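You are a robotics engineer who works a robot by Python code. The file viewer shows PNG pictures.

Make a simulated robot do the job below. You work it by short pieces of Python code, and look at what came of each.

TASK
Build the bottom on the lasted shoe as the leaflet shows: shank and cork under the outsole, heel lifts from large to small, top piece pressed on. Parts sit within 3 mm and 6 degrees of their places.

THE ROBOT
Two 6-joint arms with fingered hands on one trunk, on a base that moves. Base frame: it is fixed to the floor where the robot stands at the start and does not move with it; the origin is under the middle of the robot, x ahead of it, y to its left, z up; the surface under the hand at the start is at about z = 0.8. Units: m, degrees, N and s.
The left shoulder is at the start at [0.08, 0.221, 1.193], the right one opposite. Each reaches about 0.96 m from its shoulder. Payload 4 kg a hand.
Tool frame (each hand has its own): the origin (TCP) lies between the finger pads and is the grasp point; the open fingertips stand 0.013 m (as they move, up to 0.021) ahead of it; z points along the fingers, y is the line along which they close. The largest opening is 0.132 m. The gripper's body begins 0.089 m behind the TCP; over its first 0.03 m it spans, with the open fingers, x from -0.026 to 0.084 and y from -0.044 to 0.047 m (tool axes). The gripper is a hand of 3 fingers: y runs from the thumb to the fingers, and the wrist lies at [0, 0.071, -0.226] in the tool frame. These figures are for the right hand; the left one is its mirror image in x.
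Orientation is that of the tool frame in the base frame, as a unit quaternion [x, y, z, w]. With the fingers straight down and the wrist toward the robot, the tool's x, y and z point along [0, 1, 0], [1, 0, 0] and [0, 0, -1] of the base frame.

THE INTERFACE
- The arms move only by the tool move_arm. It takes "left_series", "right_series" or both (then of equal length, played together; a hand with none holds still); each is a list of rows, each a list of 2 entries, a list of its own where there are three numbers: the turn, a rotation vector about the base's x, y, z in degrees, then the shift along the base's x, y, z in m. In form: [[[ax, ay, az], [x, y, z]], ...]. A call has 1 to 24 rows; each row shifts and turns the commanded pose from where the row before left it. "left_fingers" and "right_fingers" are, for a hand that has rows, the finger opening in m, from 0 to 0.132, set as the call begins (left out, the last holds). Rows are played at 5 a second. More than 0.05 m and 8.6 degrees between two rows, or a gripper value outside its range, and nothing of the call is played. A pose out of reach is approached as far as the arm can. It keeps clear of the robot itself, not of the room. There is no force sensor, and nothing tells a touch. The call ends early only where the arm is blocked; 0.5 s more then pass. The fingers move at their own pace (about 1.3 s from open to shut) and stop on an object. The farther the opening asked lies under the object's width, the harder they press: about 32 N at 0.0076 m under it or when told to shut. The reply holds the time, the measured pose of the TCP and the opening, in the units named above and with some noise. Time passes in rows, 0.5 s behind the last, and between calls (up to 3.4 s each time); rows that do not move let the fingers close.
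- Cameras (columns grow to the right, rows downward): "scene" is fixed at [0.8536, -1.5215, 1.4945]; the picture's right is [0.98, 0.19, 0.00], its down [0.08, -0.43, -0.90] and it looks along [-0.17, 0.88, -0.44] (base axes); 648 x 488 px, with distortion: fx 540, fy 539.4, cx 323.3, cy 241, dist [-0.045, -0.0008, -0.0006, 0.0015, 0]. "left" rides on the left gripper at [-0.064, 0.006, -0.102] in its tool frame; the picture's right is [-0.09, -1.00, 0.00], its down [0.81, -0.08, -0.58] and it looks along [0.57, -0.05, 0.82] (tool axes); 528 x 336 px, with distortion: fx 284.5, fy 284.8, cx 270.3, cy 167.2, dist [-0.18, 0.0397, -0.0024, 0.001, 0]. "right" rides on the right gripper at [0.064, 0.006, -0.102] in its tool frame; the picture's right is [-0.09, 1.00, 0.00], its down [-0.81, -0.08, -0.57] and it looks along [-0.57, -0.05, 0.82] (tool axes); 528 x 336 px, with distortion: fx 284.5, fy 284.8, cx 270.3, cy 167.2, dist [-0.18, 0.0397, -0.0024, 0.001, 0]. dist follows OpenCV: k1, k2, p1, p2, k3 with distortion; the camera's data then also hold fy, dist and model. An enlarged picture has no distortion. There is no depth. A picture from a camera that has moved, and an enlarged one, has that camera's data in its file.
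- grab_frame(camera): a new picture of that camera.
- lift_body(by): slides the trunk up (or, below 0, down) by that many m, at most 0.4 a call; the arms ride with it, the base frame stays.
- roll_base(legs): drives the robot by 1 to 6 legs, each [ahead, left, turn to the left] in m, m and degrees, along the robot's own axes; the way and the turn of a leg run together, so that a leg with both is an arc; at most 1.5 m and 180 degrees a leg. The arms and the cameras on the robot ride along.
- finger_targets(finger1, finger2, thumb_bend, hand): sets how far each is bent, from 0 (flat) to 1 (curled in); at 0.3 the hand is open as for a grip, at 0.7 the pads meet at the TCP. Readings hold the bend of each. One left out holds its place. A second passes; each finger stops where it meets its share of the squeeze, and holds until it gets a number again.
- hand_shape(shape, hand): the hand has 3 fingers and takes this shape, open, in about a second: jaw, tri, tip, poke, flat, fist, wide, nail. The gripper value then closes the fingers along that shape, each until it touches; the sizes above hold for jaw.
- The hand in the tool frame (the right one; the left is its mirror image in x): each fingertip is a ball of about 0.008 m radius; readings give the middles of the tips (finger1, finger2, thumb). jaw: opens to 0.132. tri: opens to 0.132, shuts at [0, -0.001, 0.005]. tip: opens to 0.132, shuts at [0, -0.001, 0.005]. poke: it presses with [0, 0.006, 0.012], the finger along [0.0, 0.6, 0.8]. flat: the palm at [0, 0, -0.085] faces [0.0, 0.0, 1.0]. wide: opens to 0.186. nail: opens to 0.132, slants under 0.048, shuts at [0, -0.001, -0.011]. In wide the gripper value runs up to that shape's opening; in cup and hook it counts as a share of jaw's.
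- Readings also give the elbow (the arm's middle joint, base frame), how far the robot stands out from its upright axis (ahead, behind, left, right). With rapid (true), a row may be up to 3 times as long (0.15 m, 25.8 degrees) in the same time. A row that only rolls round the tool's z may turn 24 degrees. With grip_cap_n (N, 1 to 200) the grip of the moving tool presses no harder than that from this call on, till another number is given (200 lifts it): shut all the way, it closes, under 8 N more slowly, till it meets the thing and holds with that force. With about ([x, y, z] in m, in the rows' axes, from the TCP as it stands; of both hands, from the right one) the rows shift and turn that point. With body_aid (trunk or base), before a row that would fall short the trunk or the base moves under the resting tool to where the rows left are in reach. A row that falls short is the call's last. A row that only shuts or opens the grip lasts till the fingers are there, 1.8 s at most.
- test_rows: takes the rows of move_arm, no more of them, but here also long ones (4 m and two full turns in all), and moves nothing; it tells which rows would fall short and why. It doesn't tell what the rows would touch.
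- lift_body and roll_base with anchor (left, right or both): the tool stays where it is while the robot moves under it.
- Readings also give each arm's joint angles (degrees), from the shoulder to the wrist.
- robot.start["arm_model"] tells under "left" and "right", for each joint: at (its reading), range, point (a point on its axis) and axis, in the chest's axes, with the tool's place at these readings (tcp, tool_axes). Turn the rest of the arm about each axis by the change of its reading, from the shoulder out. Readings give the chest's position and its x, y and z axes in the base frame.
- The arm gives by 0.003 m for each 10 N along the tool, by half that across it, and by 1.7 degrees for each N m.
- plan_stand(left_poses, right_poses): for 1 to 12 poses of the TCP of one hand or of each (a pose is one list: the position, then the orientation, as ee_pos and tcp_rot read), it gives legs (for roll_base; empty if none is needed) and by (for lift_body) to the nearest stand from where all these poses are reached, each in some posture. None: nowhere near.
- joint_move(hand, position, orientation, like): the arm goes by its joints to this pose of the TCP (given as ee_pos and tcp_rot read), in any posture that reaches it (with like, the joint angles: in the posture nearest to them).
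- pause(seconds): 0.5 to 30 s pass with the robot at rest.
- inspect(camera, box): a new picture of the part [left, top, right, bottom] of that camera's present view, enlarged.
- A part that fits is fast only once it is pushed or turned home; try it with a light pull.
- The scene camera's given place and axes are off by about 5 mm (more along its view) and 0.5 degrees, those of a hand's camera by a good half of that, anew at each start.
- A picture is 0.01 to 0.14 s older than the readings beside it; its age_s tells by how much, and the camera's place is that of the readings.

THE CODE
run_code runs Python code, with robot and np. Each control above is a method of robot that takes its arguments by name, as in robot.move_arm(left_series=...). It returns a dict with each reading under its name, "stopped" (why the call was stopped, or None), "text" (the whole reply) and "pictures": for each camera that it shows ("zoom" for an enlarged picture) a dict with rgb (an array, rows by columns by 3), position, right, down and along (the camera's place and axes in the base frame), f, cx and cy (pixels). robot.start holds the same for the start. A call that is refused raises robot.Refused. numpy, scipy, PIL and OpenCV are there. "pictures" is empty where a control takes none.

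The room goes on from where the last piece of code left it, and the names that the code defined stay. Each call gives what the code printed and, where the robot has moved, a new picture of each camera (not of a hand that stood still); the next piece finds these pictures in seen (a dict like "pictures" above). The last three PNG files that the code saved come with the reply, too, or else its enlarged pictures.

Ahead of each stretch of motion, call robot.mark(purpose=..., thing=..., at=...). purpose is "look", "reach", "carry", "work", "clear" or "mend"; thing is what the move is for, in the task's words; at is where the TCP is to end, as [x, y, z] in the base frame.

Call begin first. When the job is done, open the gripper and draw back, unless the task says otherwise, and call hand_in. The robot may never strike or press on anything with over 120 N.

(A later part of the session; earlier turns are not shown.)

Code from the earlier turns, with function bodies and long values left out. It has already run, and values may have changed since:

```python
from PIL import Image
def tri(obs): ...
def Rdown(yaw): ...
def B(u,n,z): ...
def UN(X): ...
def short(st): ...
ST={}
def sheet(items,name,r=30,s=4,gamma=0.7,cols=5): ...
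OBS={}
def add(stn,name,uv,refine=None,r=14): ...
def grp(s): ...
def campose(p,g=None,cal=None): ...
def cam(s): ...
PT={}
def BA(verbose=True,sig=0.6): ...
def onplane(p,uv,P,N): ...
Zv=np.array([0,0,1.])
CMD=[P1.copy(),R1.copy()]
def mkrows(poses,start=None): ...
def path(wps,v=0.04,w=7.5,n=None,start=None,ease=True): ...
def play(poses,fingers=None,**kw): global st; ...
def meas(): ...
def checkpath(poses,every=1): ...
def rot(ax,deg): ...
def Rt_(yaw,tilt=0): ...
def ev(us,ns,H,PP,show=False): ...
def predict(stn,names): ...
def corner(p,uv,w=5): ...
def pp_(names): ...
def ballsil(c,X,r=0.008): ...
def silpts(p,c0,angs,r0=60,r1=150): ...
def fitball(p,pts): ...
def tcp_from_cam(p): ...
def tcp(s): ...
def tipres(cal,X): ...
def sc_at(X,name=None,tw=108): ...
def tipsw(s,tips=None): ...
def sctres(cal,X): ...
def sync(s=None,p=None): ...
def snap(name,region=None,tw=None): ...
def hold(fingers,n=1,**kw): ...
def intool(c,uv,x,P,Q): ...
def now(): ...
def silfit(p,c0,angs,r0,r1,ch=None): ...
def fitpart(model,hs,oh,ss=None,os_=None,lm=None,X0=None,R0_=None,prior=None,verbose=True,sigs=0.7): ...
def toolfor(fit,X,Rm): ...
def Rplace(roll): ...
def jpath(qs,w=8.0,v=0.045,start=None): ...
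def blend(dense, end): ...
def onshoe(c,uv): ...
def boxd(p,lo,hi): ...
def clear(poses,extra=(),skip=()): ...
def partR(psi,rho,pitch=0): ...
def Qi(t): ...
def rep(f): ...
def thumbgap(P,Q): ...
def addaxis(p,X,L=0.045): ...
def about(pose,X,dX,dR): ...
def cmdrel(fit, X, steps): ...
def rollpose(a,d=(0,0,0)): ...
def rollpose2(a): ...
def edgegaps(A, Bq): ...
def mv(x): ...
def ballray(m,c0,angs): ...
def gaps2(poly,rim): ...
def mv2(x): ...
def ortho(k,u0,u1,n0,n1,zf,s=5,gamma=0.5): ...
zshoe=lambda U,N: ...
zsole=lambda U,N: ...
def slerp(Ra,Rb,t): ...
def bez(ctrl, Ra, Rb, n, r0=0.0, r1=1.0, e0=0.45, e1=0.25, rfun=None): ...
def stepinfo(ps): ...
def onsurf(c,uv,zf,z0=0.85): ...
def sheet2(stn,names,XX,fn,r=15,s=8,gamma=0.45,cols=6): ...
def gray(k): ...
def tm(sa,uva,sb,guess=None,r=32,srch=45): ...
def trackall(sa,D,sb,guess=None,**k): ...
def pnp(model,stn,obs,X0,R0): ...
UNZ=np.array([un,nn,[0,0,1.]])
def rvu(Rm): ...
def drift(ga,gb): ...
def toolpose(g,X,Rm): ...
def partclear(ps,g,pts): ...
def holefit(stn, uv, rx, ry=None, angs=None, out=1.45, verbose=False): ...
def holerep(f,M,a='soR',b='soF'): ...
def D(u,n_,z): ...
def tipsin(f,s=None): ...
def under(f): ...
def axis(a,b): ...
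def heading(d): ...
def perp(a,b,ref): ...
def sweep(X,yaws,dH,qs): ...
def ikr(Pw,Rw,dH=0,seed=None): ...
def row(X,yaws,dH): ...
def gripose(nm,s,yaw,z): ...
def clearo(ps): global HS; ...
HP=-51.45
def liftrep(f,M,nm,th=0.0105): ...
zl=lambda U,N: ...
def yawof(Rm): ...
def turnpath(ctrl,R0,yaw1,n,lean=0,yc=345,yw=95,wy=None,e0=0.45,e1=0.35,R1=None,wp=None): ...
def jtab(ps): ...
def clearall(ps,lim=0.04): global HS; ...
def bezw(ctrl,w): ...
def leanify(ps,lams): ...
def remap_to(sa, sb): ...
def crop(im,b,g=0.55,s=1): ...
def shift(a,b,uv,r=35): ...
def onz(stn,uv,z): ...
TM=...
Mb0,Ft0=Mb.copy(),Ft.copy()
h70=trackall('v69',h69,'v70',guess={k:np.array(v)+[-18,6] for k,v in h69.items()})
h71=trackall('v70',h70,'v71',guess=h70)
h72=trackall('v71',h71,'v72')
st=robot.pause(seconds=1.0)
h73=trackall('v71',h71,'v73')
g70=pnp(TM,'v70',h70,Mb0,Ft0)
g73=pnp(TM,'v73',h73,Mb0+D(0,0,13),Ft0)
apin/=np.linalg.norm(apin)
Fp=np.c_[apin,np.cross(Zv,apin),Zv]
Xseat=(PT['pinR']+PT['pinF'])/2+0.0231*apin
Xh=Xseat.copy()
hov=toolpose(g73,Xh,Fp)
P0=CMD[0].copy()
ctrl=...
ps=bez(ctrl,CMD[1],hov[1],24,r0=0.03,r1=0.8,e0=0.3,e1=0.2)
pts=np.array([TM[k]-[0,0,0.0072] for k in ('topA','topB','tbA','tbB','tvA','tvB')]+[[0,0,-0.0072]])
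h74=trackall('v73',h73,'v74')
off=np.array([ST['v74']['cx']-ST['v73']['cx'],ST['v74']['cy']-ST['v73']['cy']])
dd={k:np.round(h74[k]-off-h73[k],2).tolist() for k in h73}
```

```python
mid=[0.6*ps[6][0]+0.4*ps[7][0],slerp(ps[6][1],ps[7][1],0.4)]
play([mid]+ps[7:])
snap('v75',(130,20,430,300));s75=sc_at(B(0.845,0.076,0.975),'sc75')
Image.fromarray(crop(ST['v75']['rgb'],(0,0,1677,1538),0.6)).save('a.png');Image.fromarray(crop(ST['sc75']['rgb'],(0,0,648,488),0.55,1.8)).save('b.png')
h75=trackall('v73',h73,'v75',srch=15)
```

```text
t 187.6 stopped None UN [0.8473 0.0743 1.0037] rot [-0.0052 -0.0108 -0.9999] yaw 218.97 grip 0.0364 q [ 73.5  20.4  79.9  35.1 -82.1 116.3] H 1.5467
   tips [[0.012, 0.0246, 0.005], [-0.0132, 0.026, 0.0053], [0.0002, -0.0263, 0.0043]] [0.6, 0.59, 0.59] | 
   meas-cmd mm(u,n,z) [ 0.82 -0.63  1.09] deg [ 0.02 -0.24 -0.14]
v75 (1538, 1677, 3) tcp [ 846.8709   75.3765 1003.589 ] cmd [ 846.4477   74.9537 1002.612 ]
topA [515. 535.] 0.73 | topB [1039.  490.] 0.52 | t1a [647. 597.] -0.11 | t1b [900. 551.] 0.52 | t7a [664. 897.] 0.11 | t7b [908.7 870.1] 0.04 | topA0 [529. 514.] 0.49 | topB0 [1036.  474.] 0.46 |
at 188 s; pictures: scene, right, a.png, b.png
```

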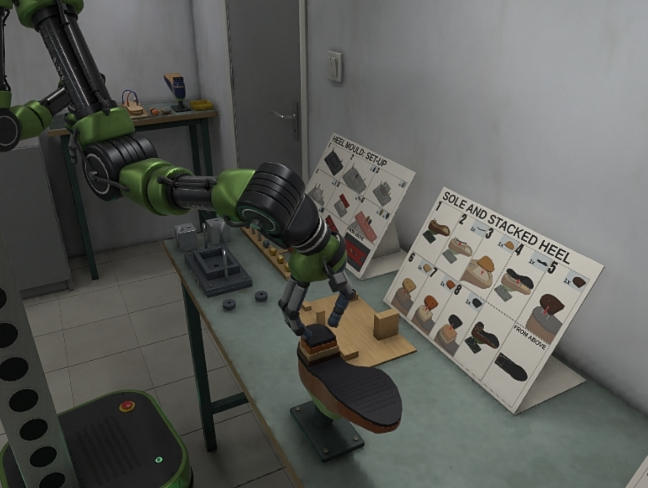

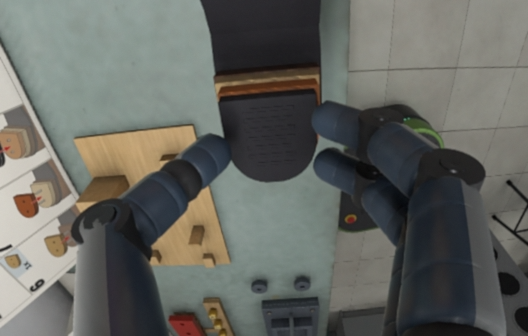

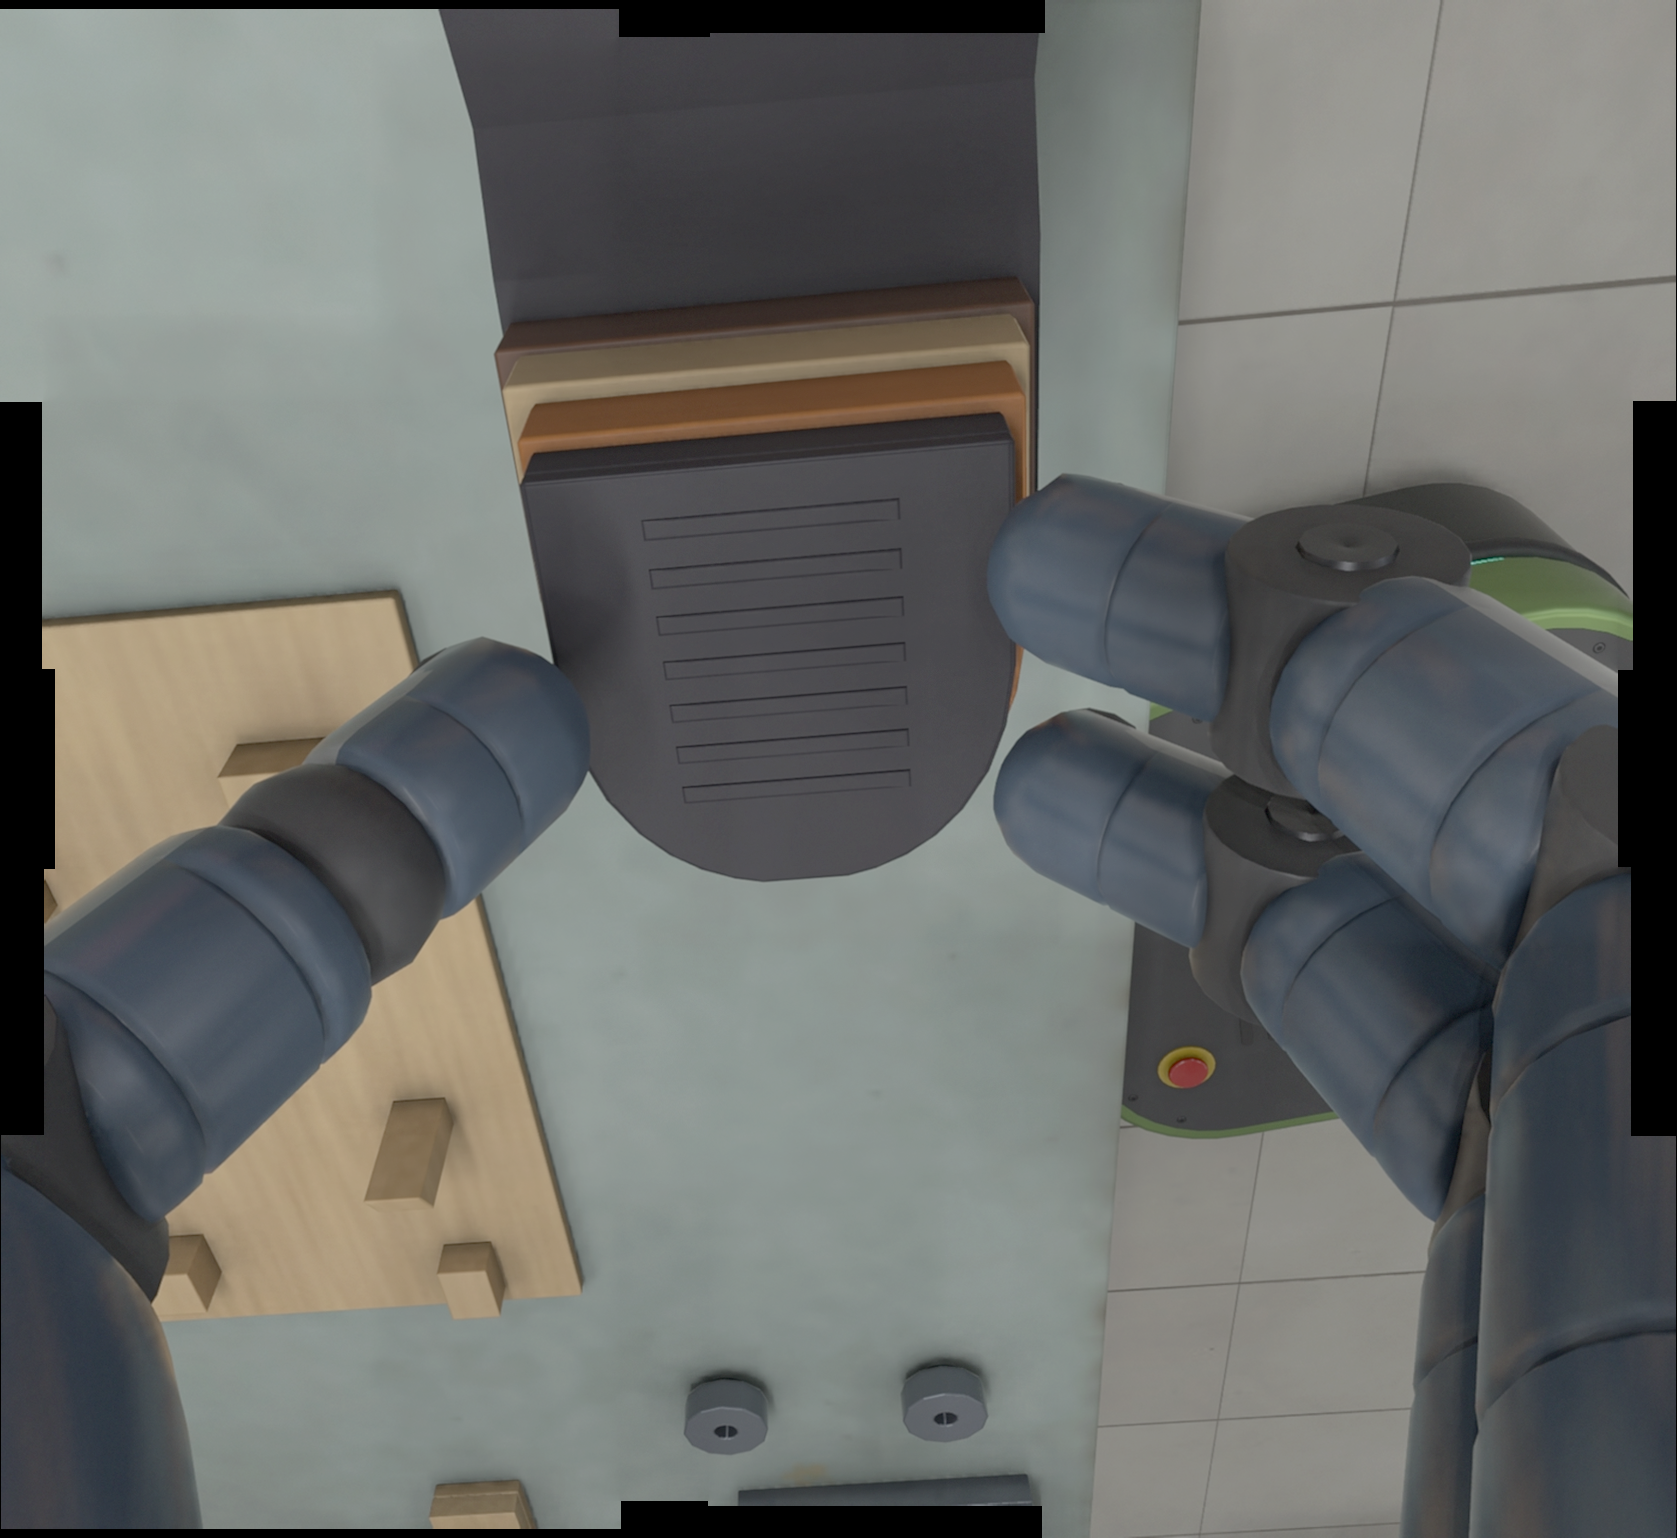

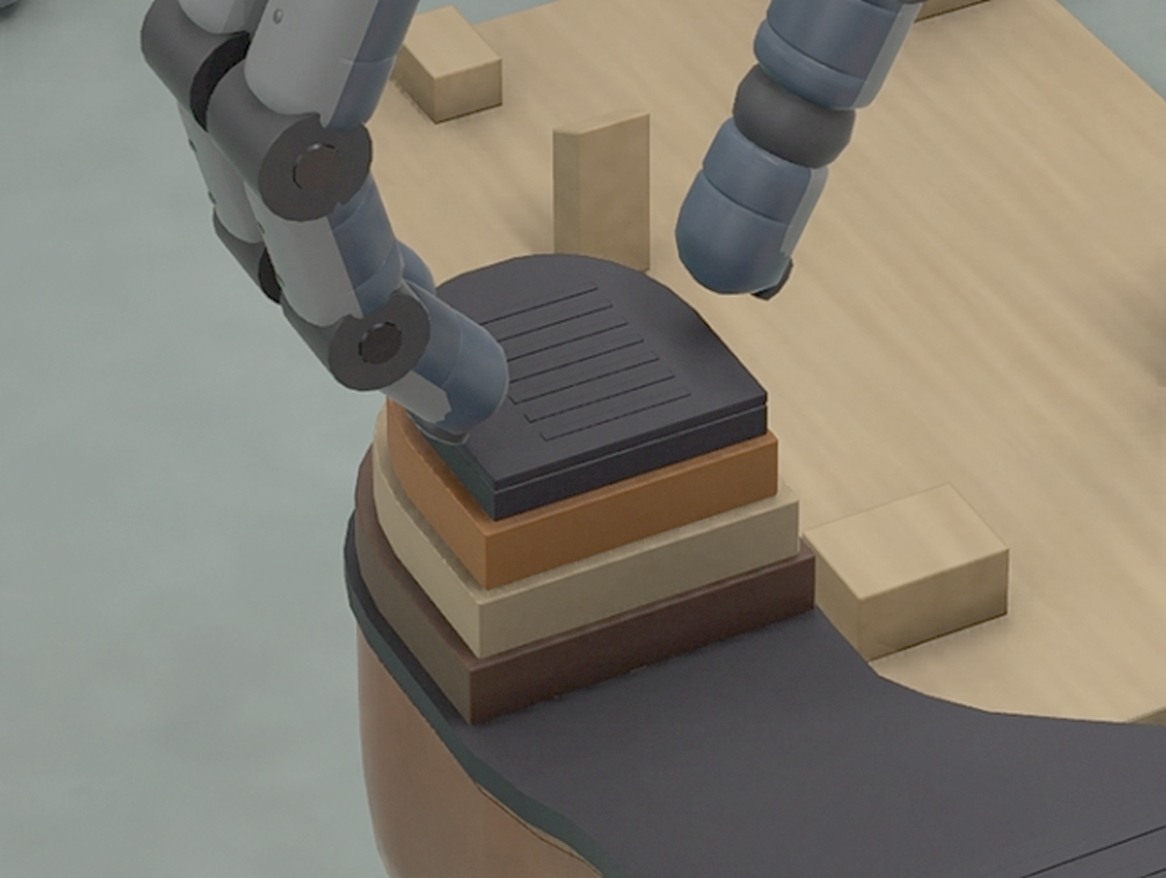

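```python
hv=dict(topA=(521,485),topB=(1014.5,441),topA0=(533,454),topB0=(1002.5,411.5),t1a=(642,521),t1b=(898.5,498.5),t7a=(684.5,803),t7b=(910.5,786),tbA=(765,881),tbB=(848,875),SorA=(517,441),SorB=(1024,393),StanB=(503,390),StanA=(1028.5,343),SbrA=(495.5,353),SbrB=(1033,303),bdC=(582,1295))
sheet([(k,ST['v75'],v) for k,v in hv.items()],'a.png',r=20,s=5,gamma=0.45,cols=6)
sv={k:np.array(v)/1.8 for k,v in dict(topA=(767,393),topB=(494,480),topA0=(767,432),topB0=(495,520),SorA=(777,437),SorB=(485,531),StanB=(798,499),StanA=(479,603),SbrA=(815,555),SbrB=(471,668)).items()}
sheet([(k,ST['sc75'],v) for k,v in sv.items()],'b.png',r=12,s=9,gamma=0.45,cols=5)
Image.fromarray(crop(ST['sc75']['rgb'],(190,180,470,380),0.45,4)).save('c.png')
```

```text
at 188 s; pictures: a.png, b.png, c.png
```

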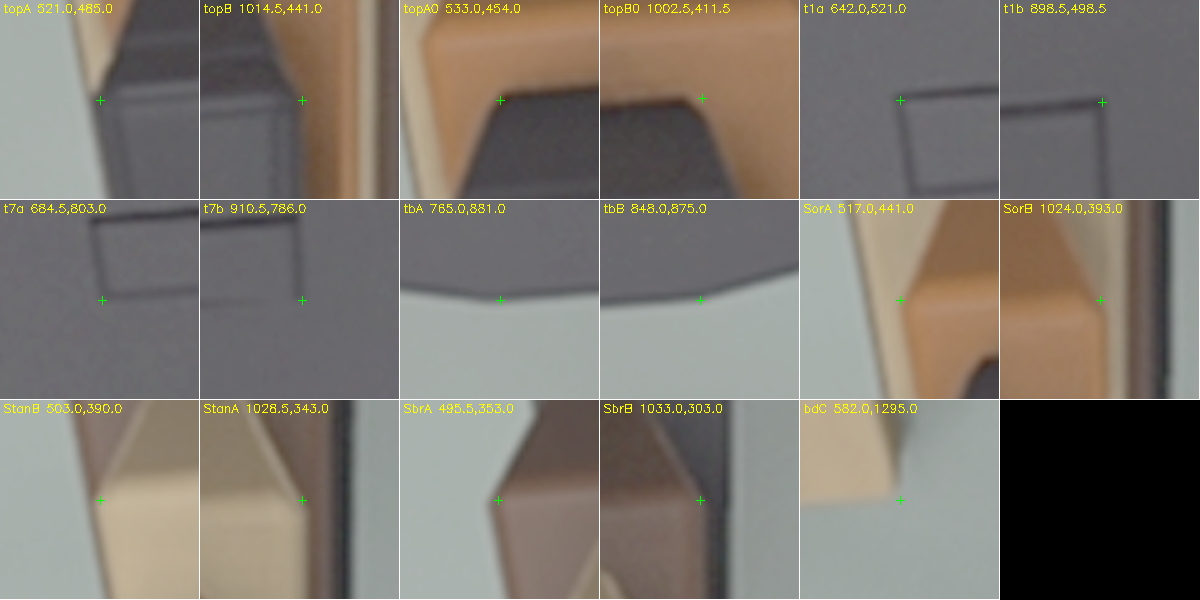

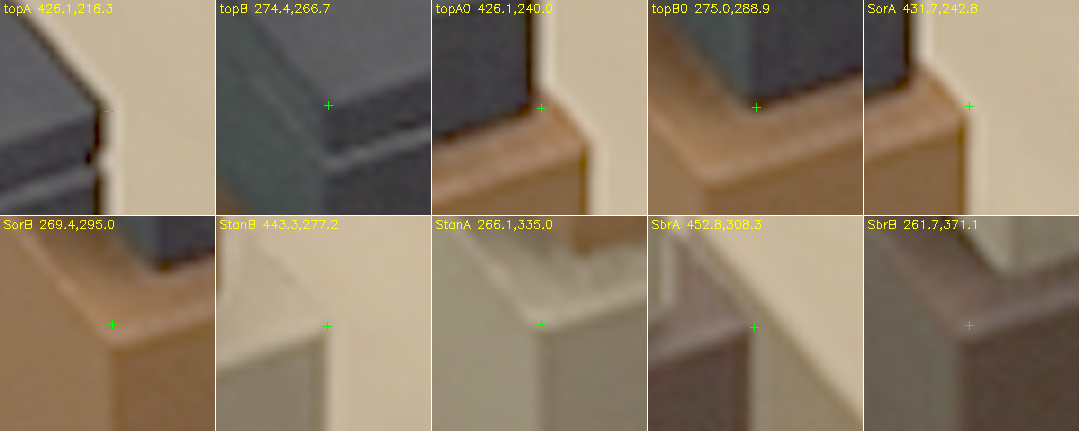

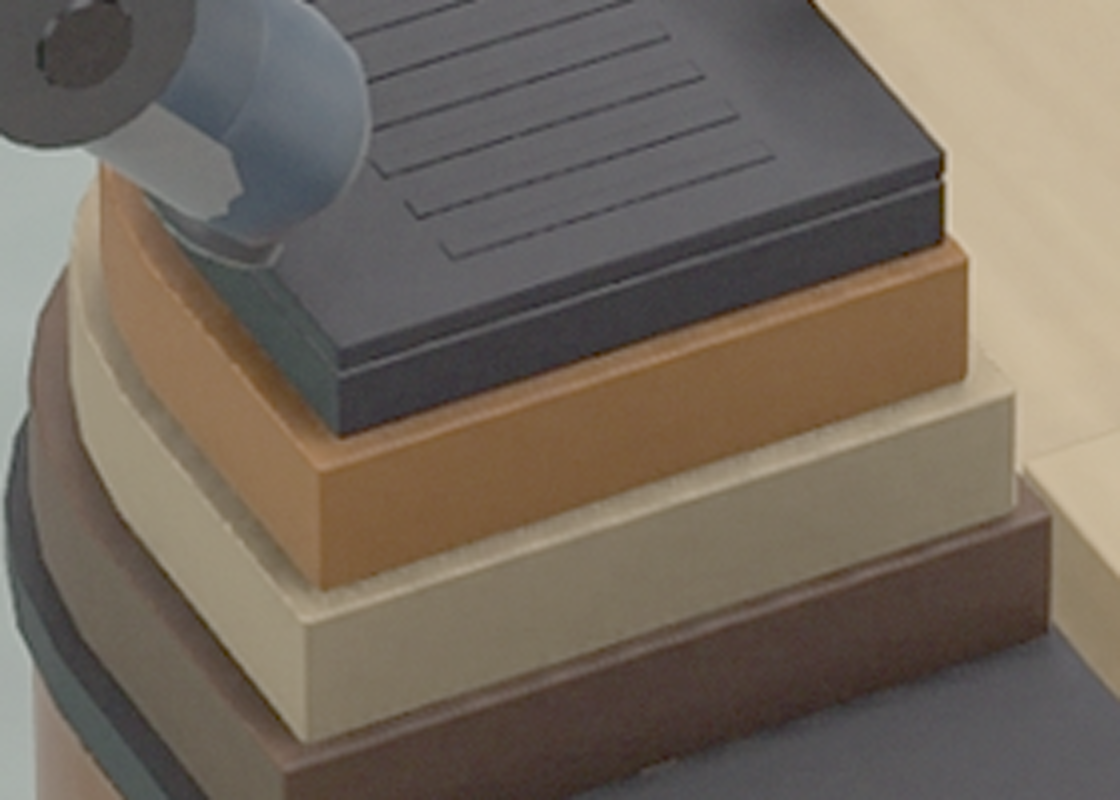

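```python
for k,v in dict(SorA=(517.8,440.3),SorB=(1024.6,393.3),StanB=(502.6,389.6),StanA=(1028.8,343.8),SbrA=(493.7,353.2),SbrB=(1033.3,303.2),bdC=(581.2,1294.4)).items(): add('v75',k,v)
for k,v in dict(SorA=(431.3,243.8),SorB=(269.4,297.0),StanB=(443.2,277.4),StanA=(266.1,335.2),SbrA=(452.4,308.3),SbrB=(260.8,371.8)).items(): add('sc75',k,v)
sd=BA(verbose=False)
h75=dict(topA=(519.6,484.2),topB=(1014.4,440.6),topA0=(532.6,453.2),topB0=(1001.0,411.5),t1a=(641.3,520.4),t1b=(898.3,498.2),t7a=(684.6,802.8),t7b=(909.8,786),tbA=(765,880.7),tbB=(848,874.5))
s75o=dict(topA=(425.5,217.8),topB=(274.2,266.9),topA0=(425.4,240.2),topB0=(274.8,289.2))
lm={k:OBS[k]['v75'] for k in ('SorA','SorB','StanA','StanB','SbrA','SbrB','bdC')}
f75=fitpart(TM,'v75',h75,'sc75',s75o,lm,Xseat,Fp)
print('vs seat',np.round(Fp.T@(f75['X']-Xseat)*1000,2),'att',rvu(f75['R']@Fp.T))
for k in s75o: 
    X_=tri([(cam('v75'),np.array(h75[k])),(cam('sc75'),np.array(s75o[k]))])[0];print(k,np.round(UN(X_)*1000,2))
for k in ('SorA','SorB','StanA','StanB','SbrA','SbrB'): print(k,np.round(UN(PT[k])*1000,2))
print(UN(tcp('v75')[0])*1000)
```

```text
part [864.05  75.77 983.33] +- [0.07 0.09 0.15] rot(roll u,pitch n,yaw) [-0.02 -0.22  0.26] +- [0.26 0.21 0.12]
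tcp [ 846.12   75.18 1003.46] corr [-0.62  0.46 -0.13] [-0.03 -0.04 -0.  ] res {'htopA': [0.1, -1.0], 'htopB': [-0.9, -0.7], 'htopA0': [-2.0, 1.6], 'htopB0': [1.7, 1.4], 'ht1a': [0.4, 0.0], 'ht1b': [-0.1, 0.1], 'ht7a': [1.0, -0.2], 'ht7b': [0.7, -0.8], 'htbA': [-1.1, 0.1], 'htbB': [0.2, -0.0], 'lSorA': [0.9, -0.7], 'lSorB': [0.8, 0.9], 'lStanA': [-1.1, -0.2], 'lStanB': [-0.2, -0.0], 'lSbrA': [-0.1, 0.1], 'lSbrB': [-0.2, -0.2], 'lbdC': [-0.0, -0.1], 'stopA': [0.4, 0.5], 'stopB': [-0.2, 0.0], 'stopA0': [0.3, -0.1], 'stopB0': [-0.4, -0.1]}
vs seat [0.66 0.18 0.93] att [-0.03 -0.22  0.02]
topA [864.09  98.16 983.47]
topB [863.97  53.31 983.38]
topA0 [864.4   97.95 976.45]
topB0 [864.1   53.44 976.2 ]
SorA [865.43  99.23 975.34]
SorB [865.26  51.06 975.33]
StanA [866.71  49.26 964.79]
StanB [866.98 102.2  964.47]
SbrA [867.62 104.74 953.67]
SbrB [867.63  47.1  954.21]
[ 846.1104   75.1891 1003.3921]
at 188 s; pictures: none, as the robot has not moved
```

```python
Pq,Qq=tcp('v75');PMt=(PT['pinR']+PT['pinF'])/2
dxy=PMt-Pq;dxy[2]=0;print(UNZ@dxy*1000)
p0=[CMD[0].copy(),CMD[1].copy()]
rows=[(0.5,0),(0.9,-1.2),(1,-4),(1,-7.5),(1,-10.5),(1,-13)]
ps=[[p0[0]+f_*dxy+D(0,0,dz),p0[1]] for f_,dz in rows]
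robot.mark(purpose='work',thing='top piece',at=[float(x) for x in PMt[:2]]+[0.996])
play(ps,fingers=0.006,grip_cap_n=200)
snap('v76',(130,20,430,300));s76=sc_at(B(0.845,0.076,0.975),'sc76')
Image.fromarray(crop(ST['v76']['rgb'],(200,200,1500,1200),0.6)).save('a.png');Image.fromarray(crop(ST['sc76']['rgb'],(0,0,648,488),0.55,1.8)).save('b.png')
for nm,uv in dict(topA=(420,228),topBface=(300,268),SorA=(428,250),SorB=(272,305),SbrB=(262,375),StanA=(268,340)).items(): print(nm,shift(ST['sc75']['rgb'],ST['sc76']['rgb'],uv,12))
```

```text
[-5.75    0.5086  0.    ]
t 189.3 stopped None UN [0.8406 0.0764 0.9975] rot [-0.0025 -0.0099 -0.9999] yaw 218.92 grip 0.0056 q [ 73.1  19.6  79.6  35.2 -80.9 115.9] H 1.5465
   tips [[0.0117, 0.008, 0.0034], [-0.0123, 0.0092, 0.0035], [0.0002, -0.0079, 0.0017]] [0.7, 0.7, 0.69] | 
   meas-cmd mm(u,n,z) [-0.12  0.92  7.89] deg [ 0.17 -0.29 -0.19]
v76 (1538, 1677, 3) tcp [840.5719  76.789  996.4286] cmd [840.6977  75.4624 989.612 ]
topA (array([-1.48, -1.69], dtype=float32), 1.0)
topBface (array([-5.49, -0.11], dtype=float32), 0.85)
SorA (array([-0.12, -0.16], dtype=float32), 0.99)
SorB (array([ 0.4 , -0.01], dtype=float32), 0.94)
SbrB (array([0.42, 0.17], dtype=float32), 0.94)
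StanA (array([ 0.32, -0.19], dtype=float32), 0.95)
at 189 s; pictures: scene, right, a.png, b.png
```

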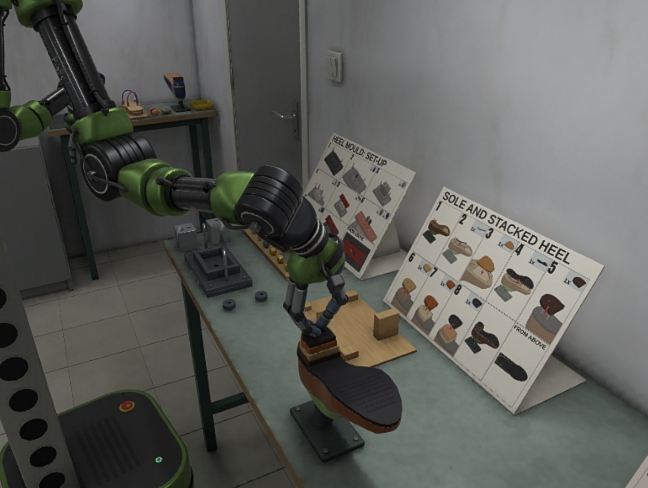

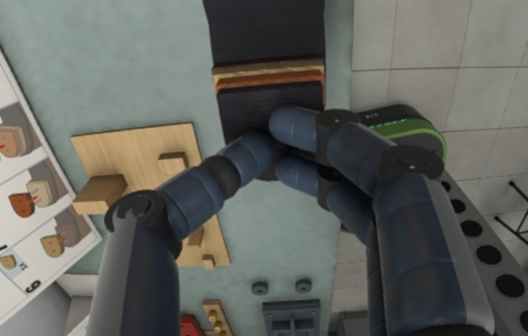

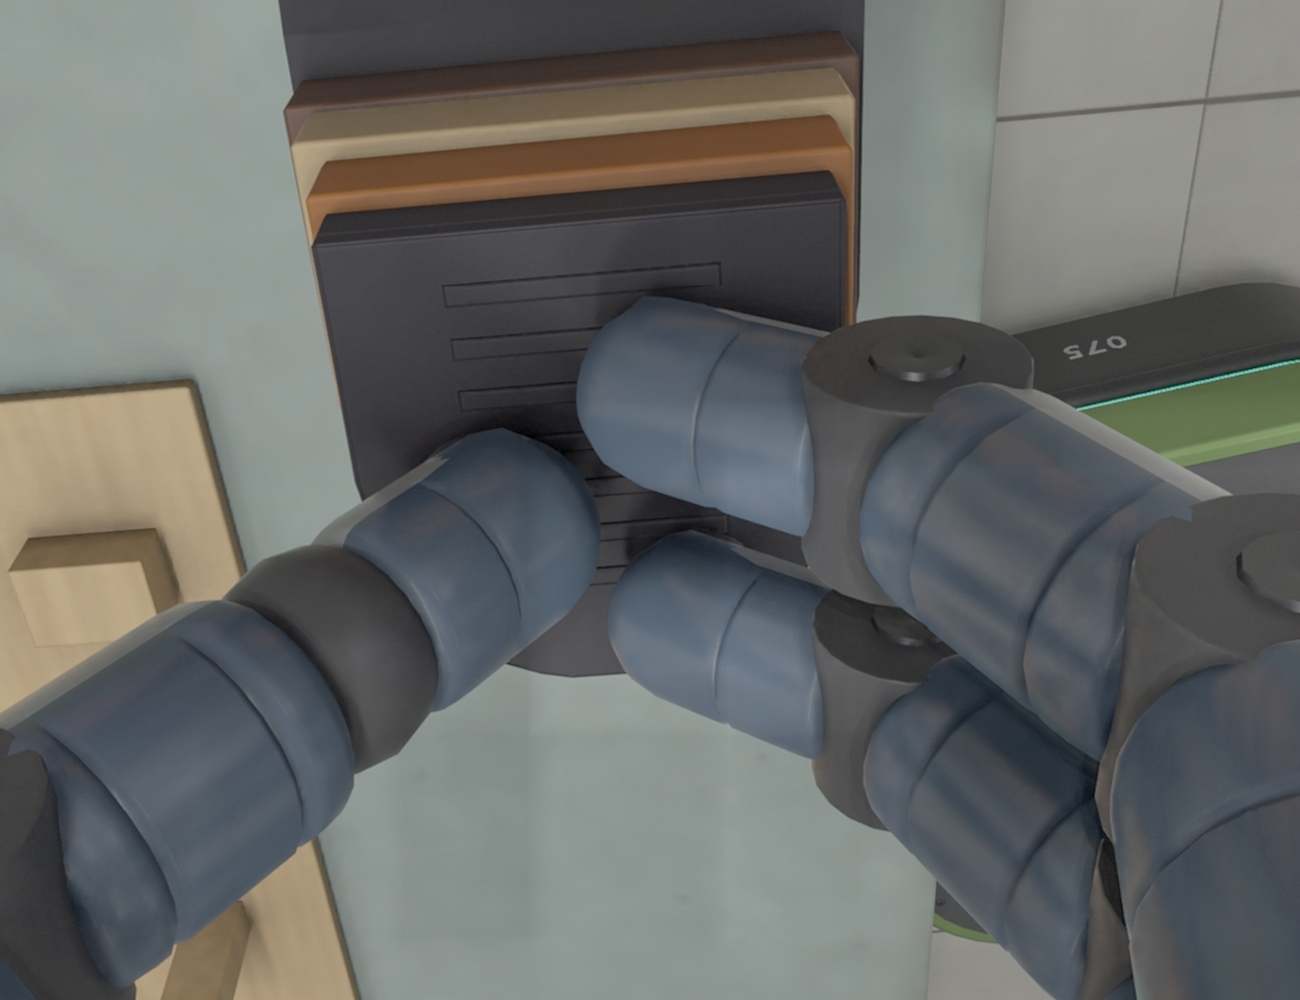

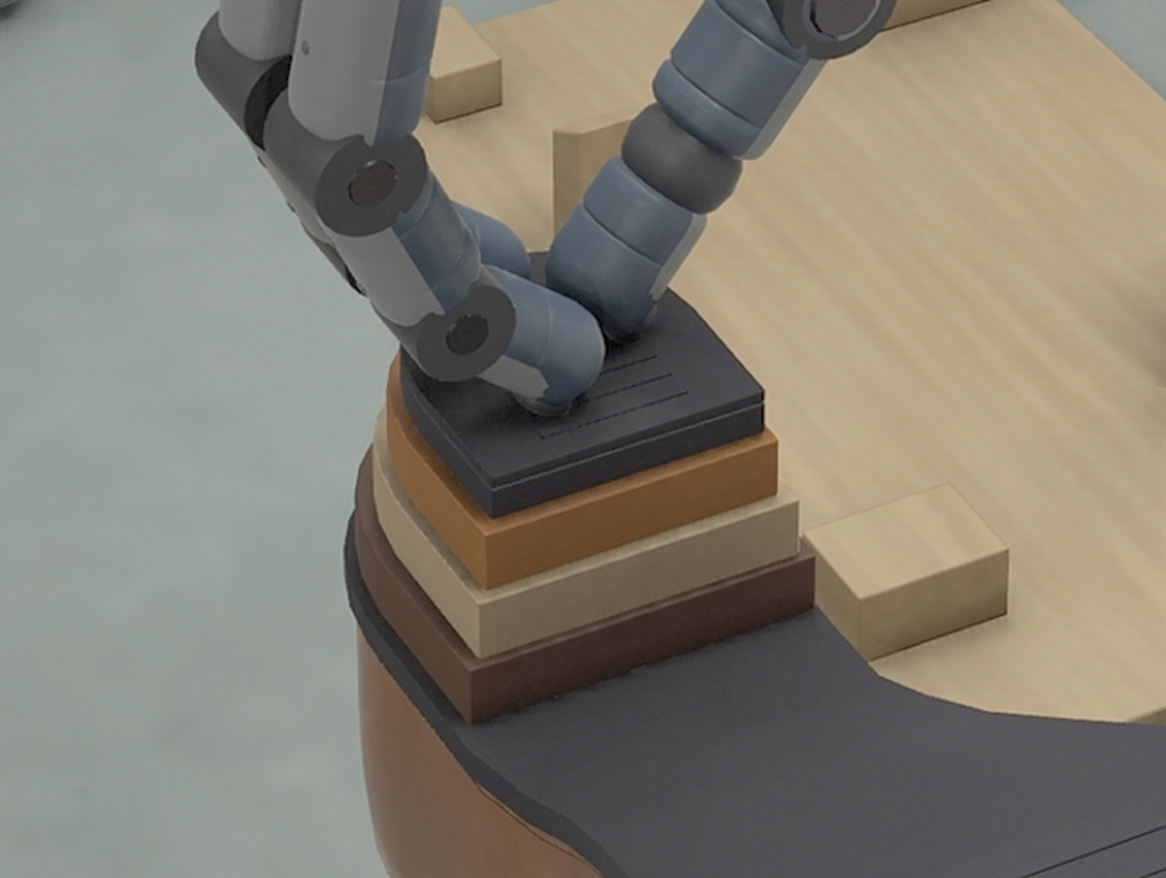

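```python
p0=[CMD[0].copy(),CMD[1].copy()]
play([[p0[0]+D(0,0,dz),p0[1]] for dz in (-3,-6,-8.5,-10)])
snap('v77',(130,20,430,300));s77=sc_at(B(0.845,0.076,0.975),'sc77')
Image.fromarray(crop(ST['v77']['rgb'],(200,200,1500,1200),0.6)).save('a.png');Image.fromarray(crop(ST['sc77']['rgb'],(0,0,648,488),0.55,1.8)).save('b.png')
for nm,uv in dict(topA=(420,226),topB0=(274,284),SorA=(428,250),SorB=(272,305),SbrB=(262,375),StanA=(268,340)).items(): print(nm,shift(ST['sc76']['rgb'],ST['sc77']['rgb'],uv,12))
```

```text
t 190.4 stopped None UN [0.8406 0.0762 0.9989] rot [ 0.0047 -0.0133 -0.9999] yaw 218.92 grip 0.0065 q [ 73.1  19.9  79.   35.3 -80.4 115.6] H 1.5458
   tips [[0.0116, 0.0108, 0.005], [-0.0124, 0.01, 0.0049], [0.0005, -0.0101, 0.0041]] [0.68, 0.69, 0.68] | 
   meas-cmd mm(u,n,z) [-0.11  0.78 19.29] deg [ 0.37 -0.7  -0.18]
v77 (1538, 1677, 3) tcp [839.5436  75.9164 997.9569] cmd [840.6977  75.4624 979.612 ]
topA (array([-0.02,  0.  ], dtype=float32), 1.0)
topB0 (array([-0.03,  0.02], dtype=float32), 1.0)
SorA (array([-0.  ,  0.01], dtype=float32), 1.0)
SorB (array([0.05, 0.01], dtype=float32), 1.0)
SbrB (array([-0.04, -0.02], dtype=float32), 1.0)
StanA (array([-0.02,  0.08], dtype=float32), 1.0)
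at 190 s; pictures: scene, a.png, b.png
```

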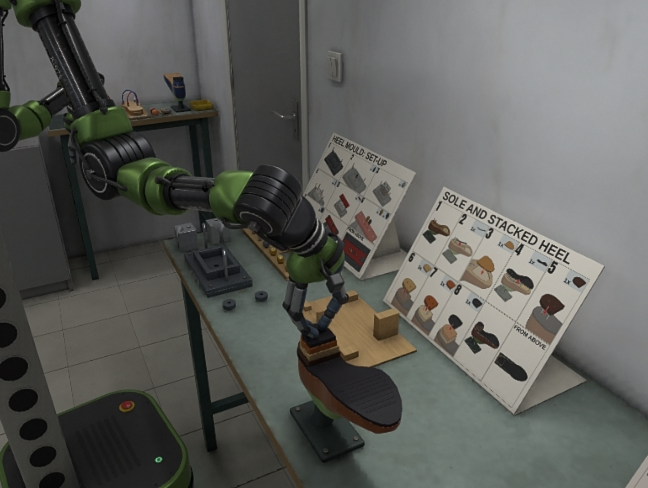

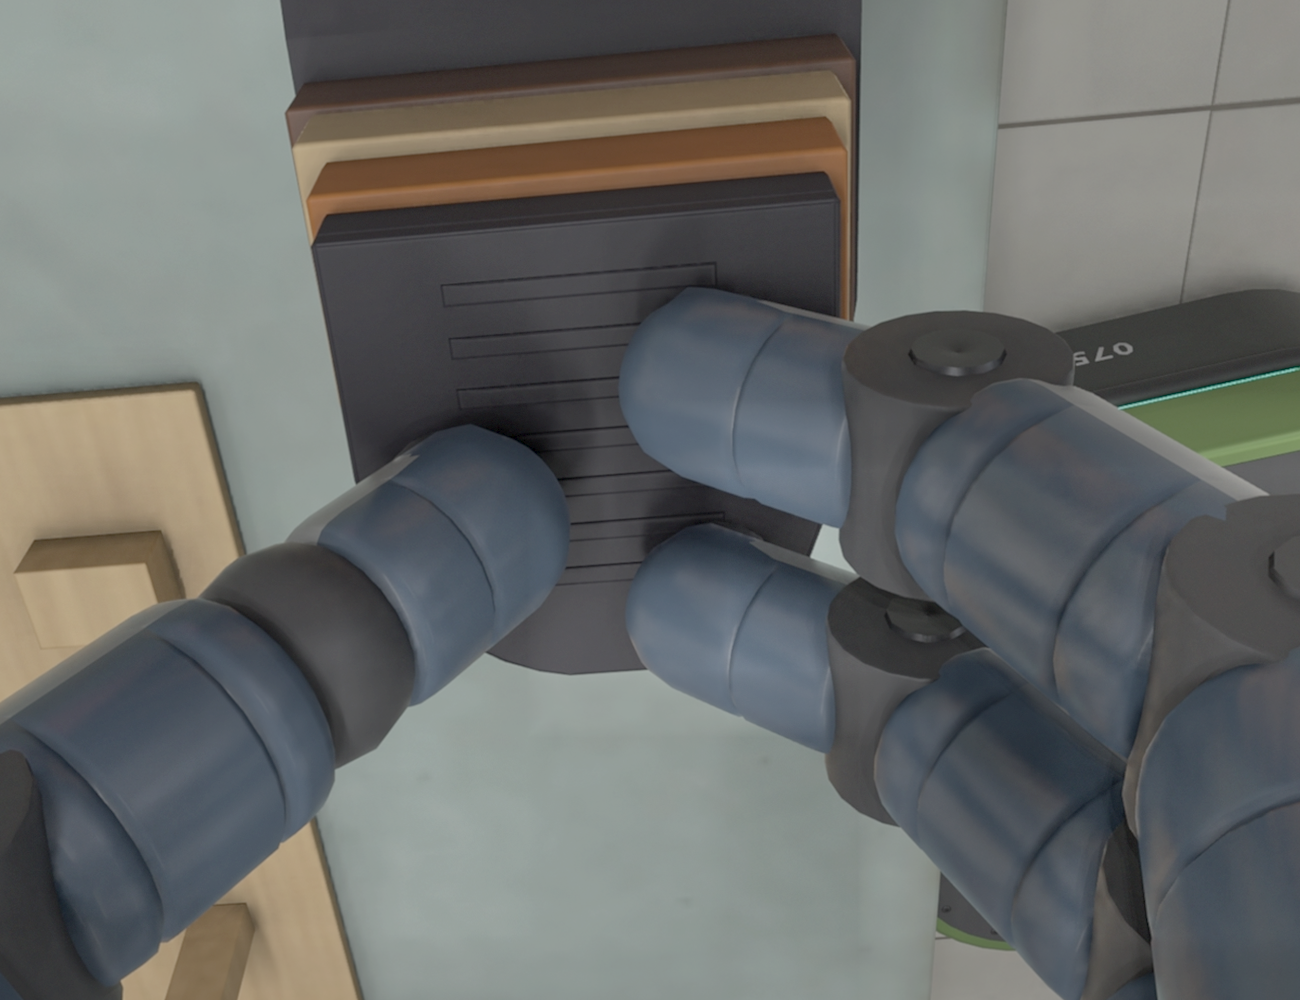

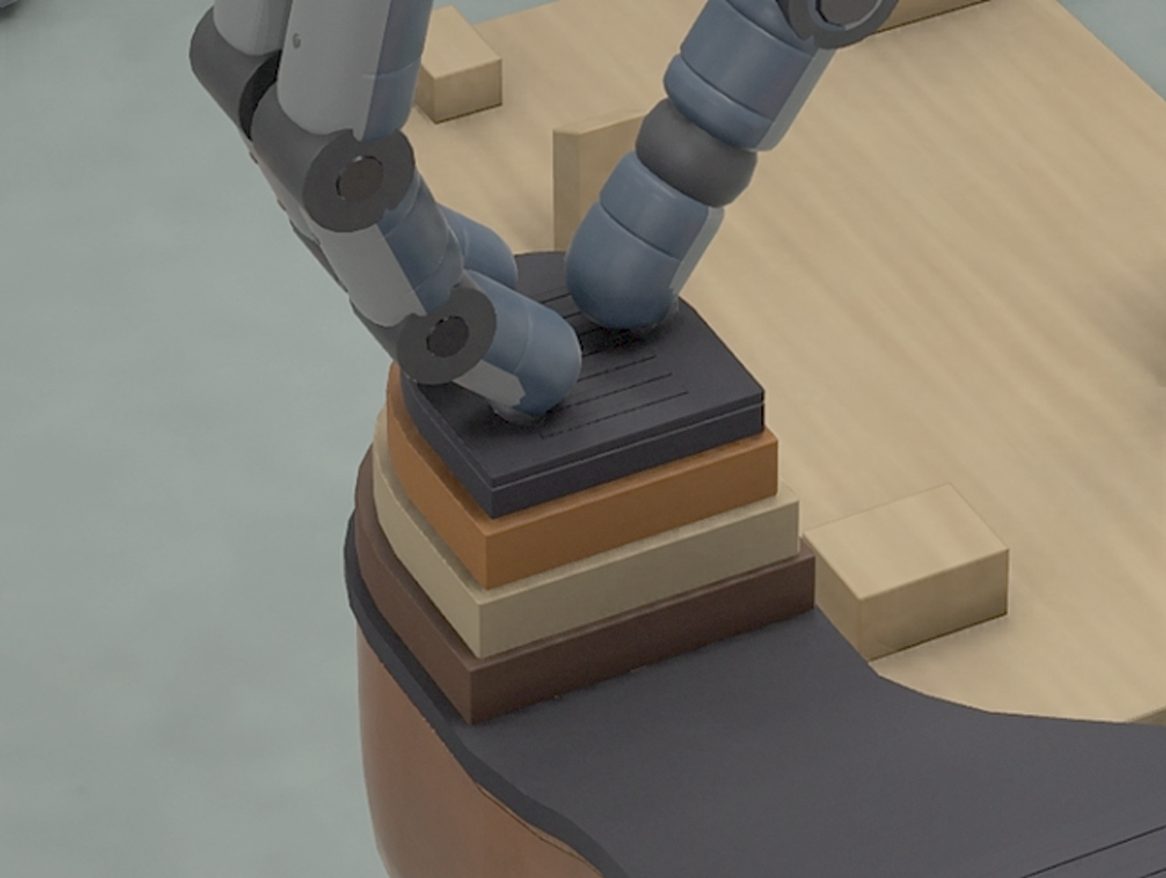

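```python
p0=[CMD[0].copy(),CMD[1].copy()]
robot.mark(purpose='reach',thing='top piece',at=[float(x) for x in p0[0]+D(5.5,-0.3,7)])
play([[p0[0]+D(0,0,dz),p0[1]] for dz in (6,13,19,22.5)])
p0=[CMD[0].copy(),CMD[1].copy()]
play([[p0[0]+D(du,-0.3*du/5.5,dz),p0[1]] for du,dz in ((1.5,0),(3.5,-0.3),(5,-2),(5.5,-6),(5.5,-11),(5.5,-14),(5.5,-15.5))],fingers=0.056)
snap('v78',(130,20,430,300));s78=sc_at(B(0.845,0.076,0.975),'sc78')
Image.fromarray(crop(ST['v78']['rgb'],(200,200,1500,1200),0.6)).save('a.png');Image.fromarray(crop(ST['sc78']['rgb'],(0,0,648,488),0.55,1.8)).save('b.png')
for nm,uv in dict(topA=(420,226),topB0=(284,284),SorA=(428,250),SorB=(278,305),SbrB=(262,375),StanA=(268,340)).items(): print(nm,shift(ST['sc77']['rgb'],ST['sc78']['rgb'],uv,12))
```

```text
t 191.8 stopped None UN [0.8404 0.0754 1.0029] rot [-0.0052 -0.0108 -0.9999] yaw 218.92 grip 0.0078 q [ 73.1  19.5  81.1  35.  -82.2 116.8] H 1.5449
   tips [[0.0116, 0.0108, 0.005], [-0.0119, 0.0117, 0.0048], [-0.0005, -0.0167, 0.004]] [0.68, 0.67, 0.67] | 
   meas-cmd mm(u,n,z) [-0.3  -0.1   0.79] deg [ 0.02 -0.24 -0.19]
t 193.6 stopped None UN [0.8458 0.0754 0.988 ] rot [-0.0052 -0.0108 -0.9999] yaw 218.92 grip 0.0559 q [ 73.4  20.1  77.6  35.3 -80.  114.9] H 1.545
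   tips [[0.0122, 0.0354, 0.0049], [-0.0118, 0.0359, 0.0047], [0.0002, -0.0364, 0.0037]] [0.53, 0.53, 0.53] | 
   meas-cmd mm(u,n,z) [-0.4   0.21  1.39] deg [ 0.02 -0.24 -0.19]
v78 (1538, 1677, 3) tcp [845.6991  76.7358 987.3992] cmd [846.1959  75.1625 986.612 ]
topA (array([-0.07,  0.11], dtype=float32), 1.0)
topB0 (array([-0.55,  0.2 ], dtype=float32), 0.99)
SorA (array([-0.02, -0.01], dtype=float32), 1.0)
SorB (array([ 1.23, -0.  ], dtype=float32), 0.91)
SbrB (array([-0.02, -0.01], dtype=float32), 1.0)
StanA (array([0.42, 0.2 ], dtype=float32), 0.91)
at 194 s; pictures: scene, right, left, a.png, b.png
```

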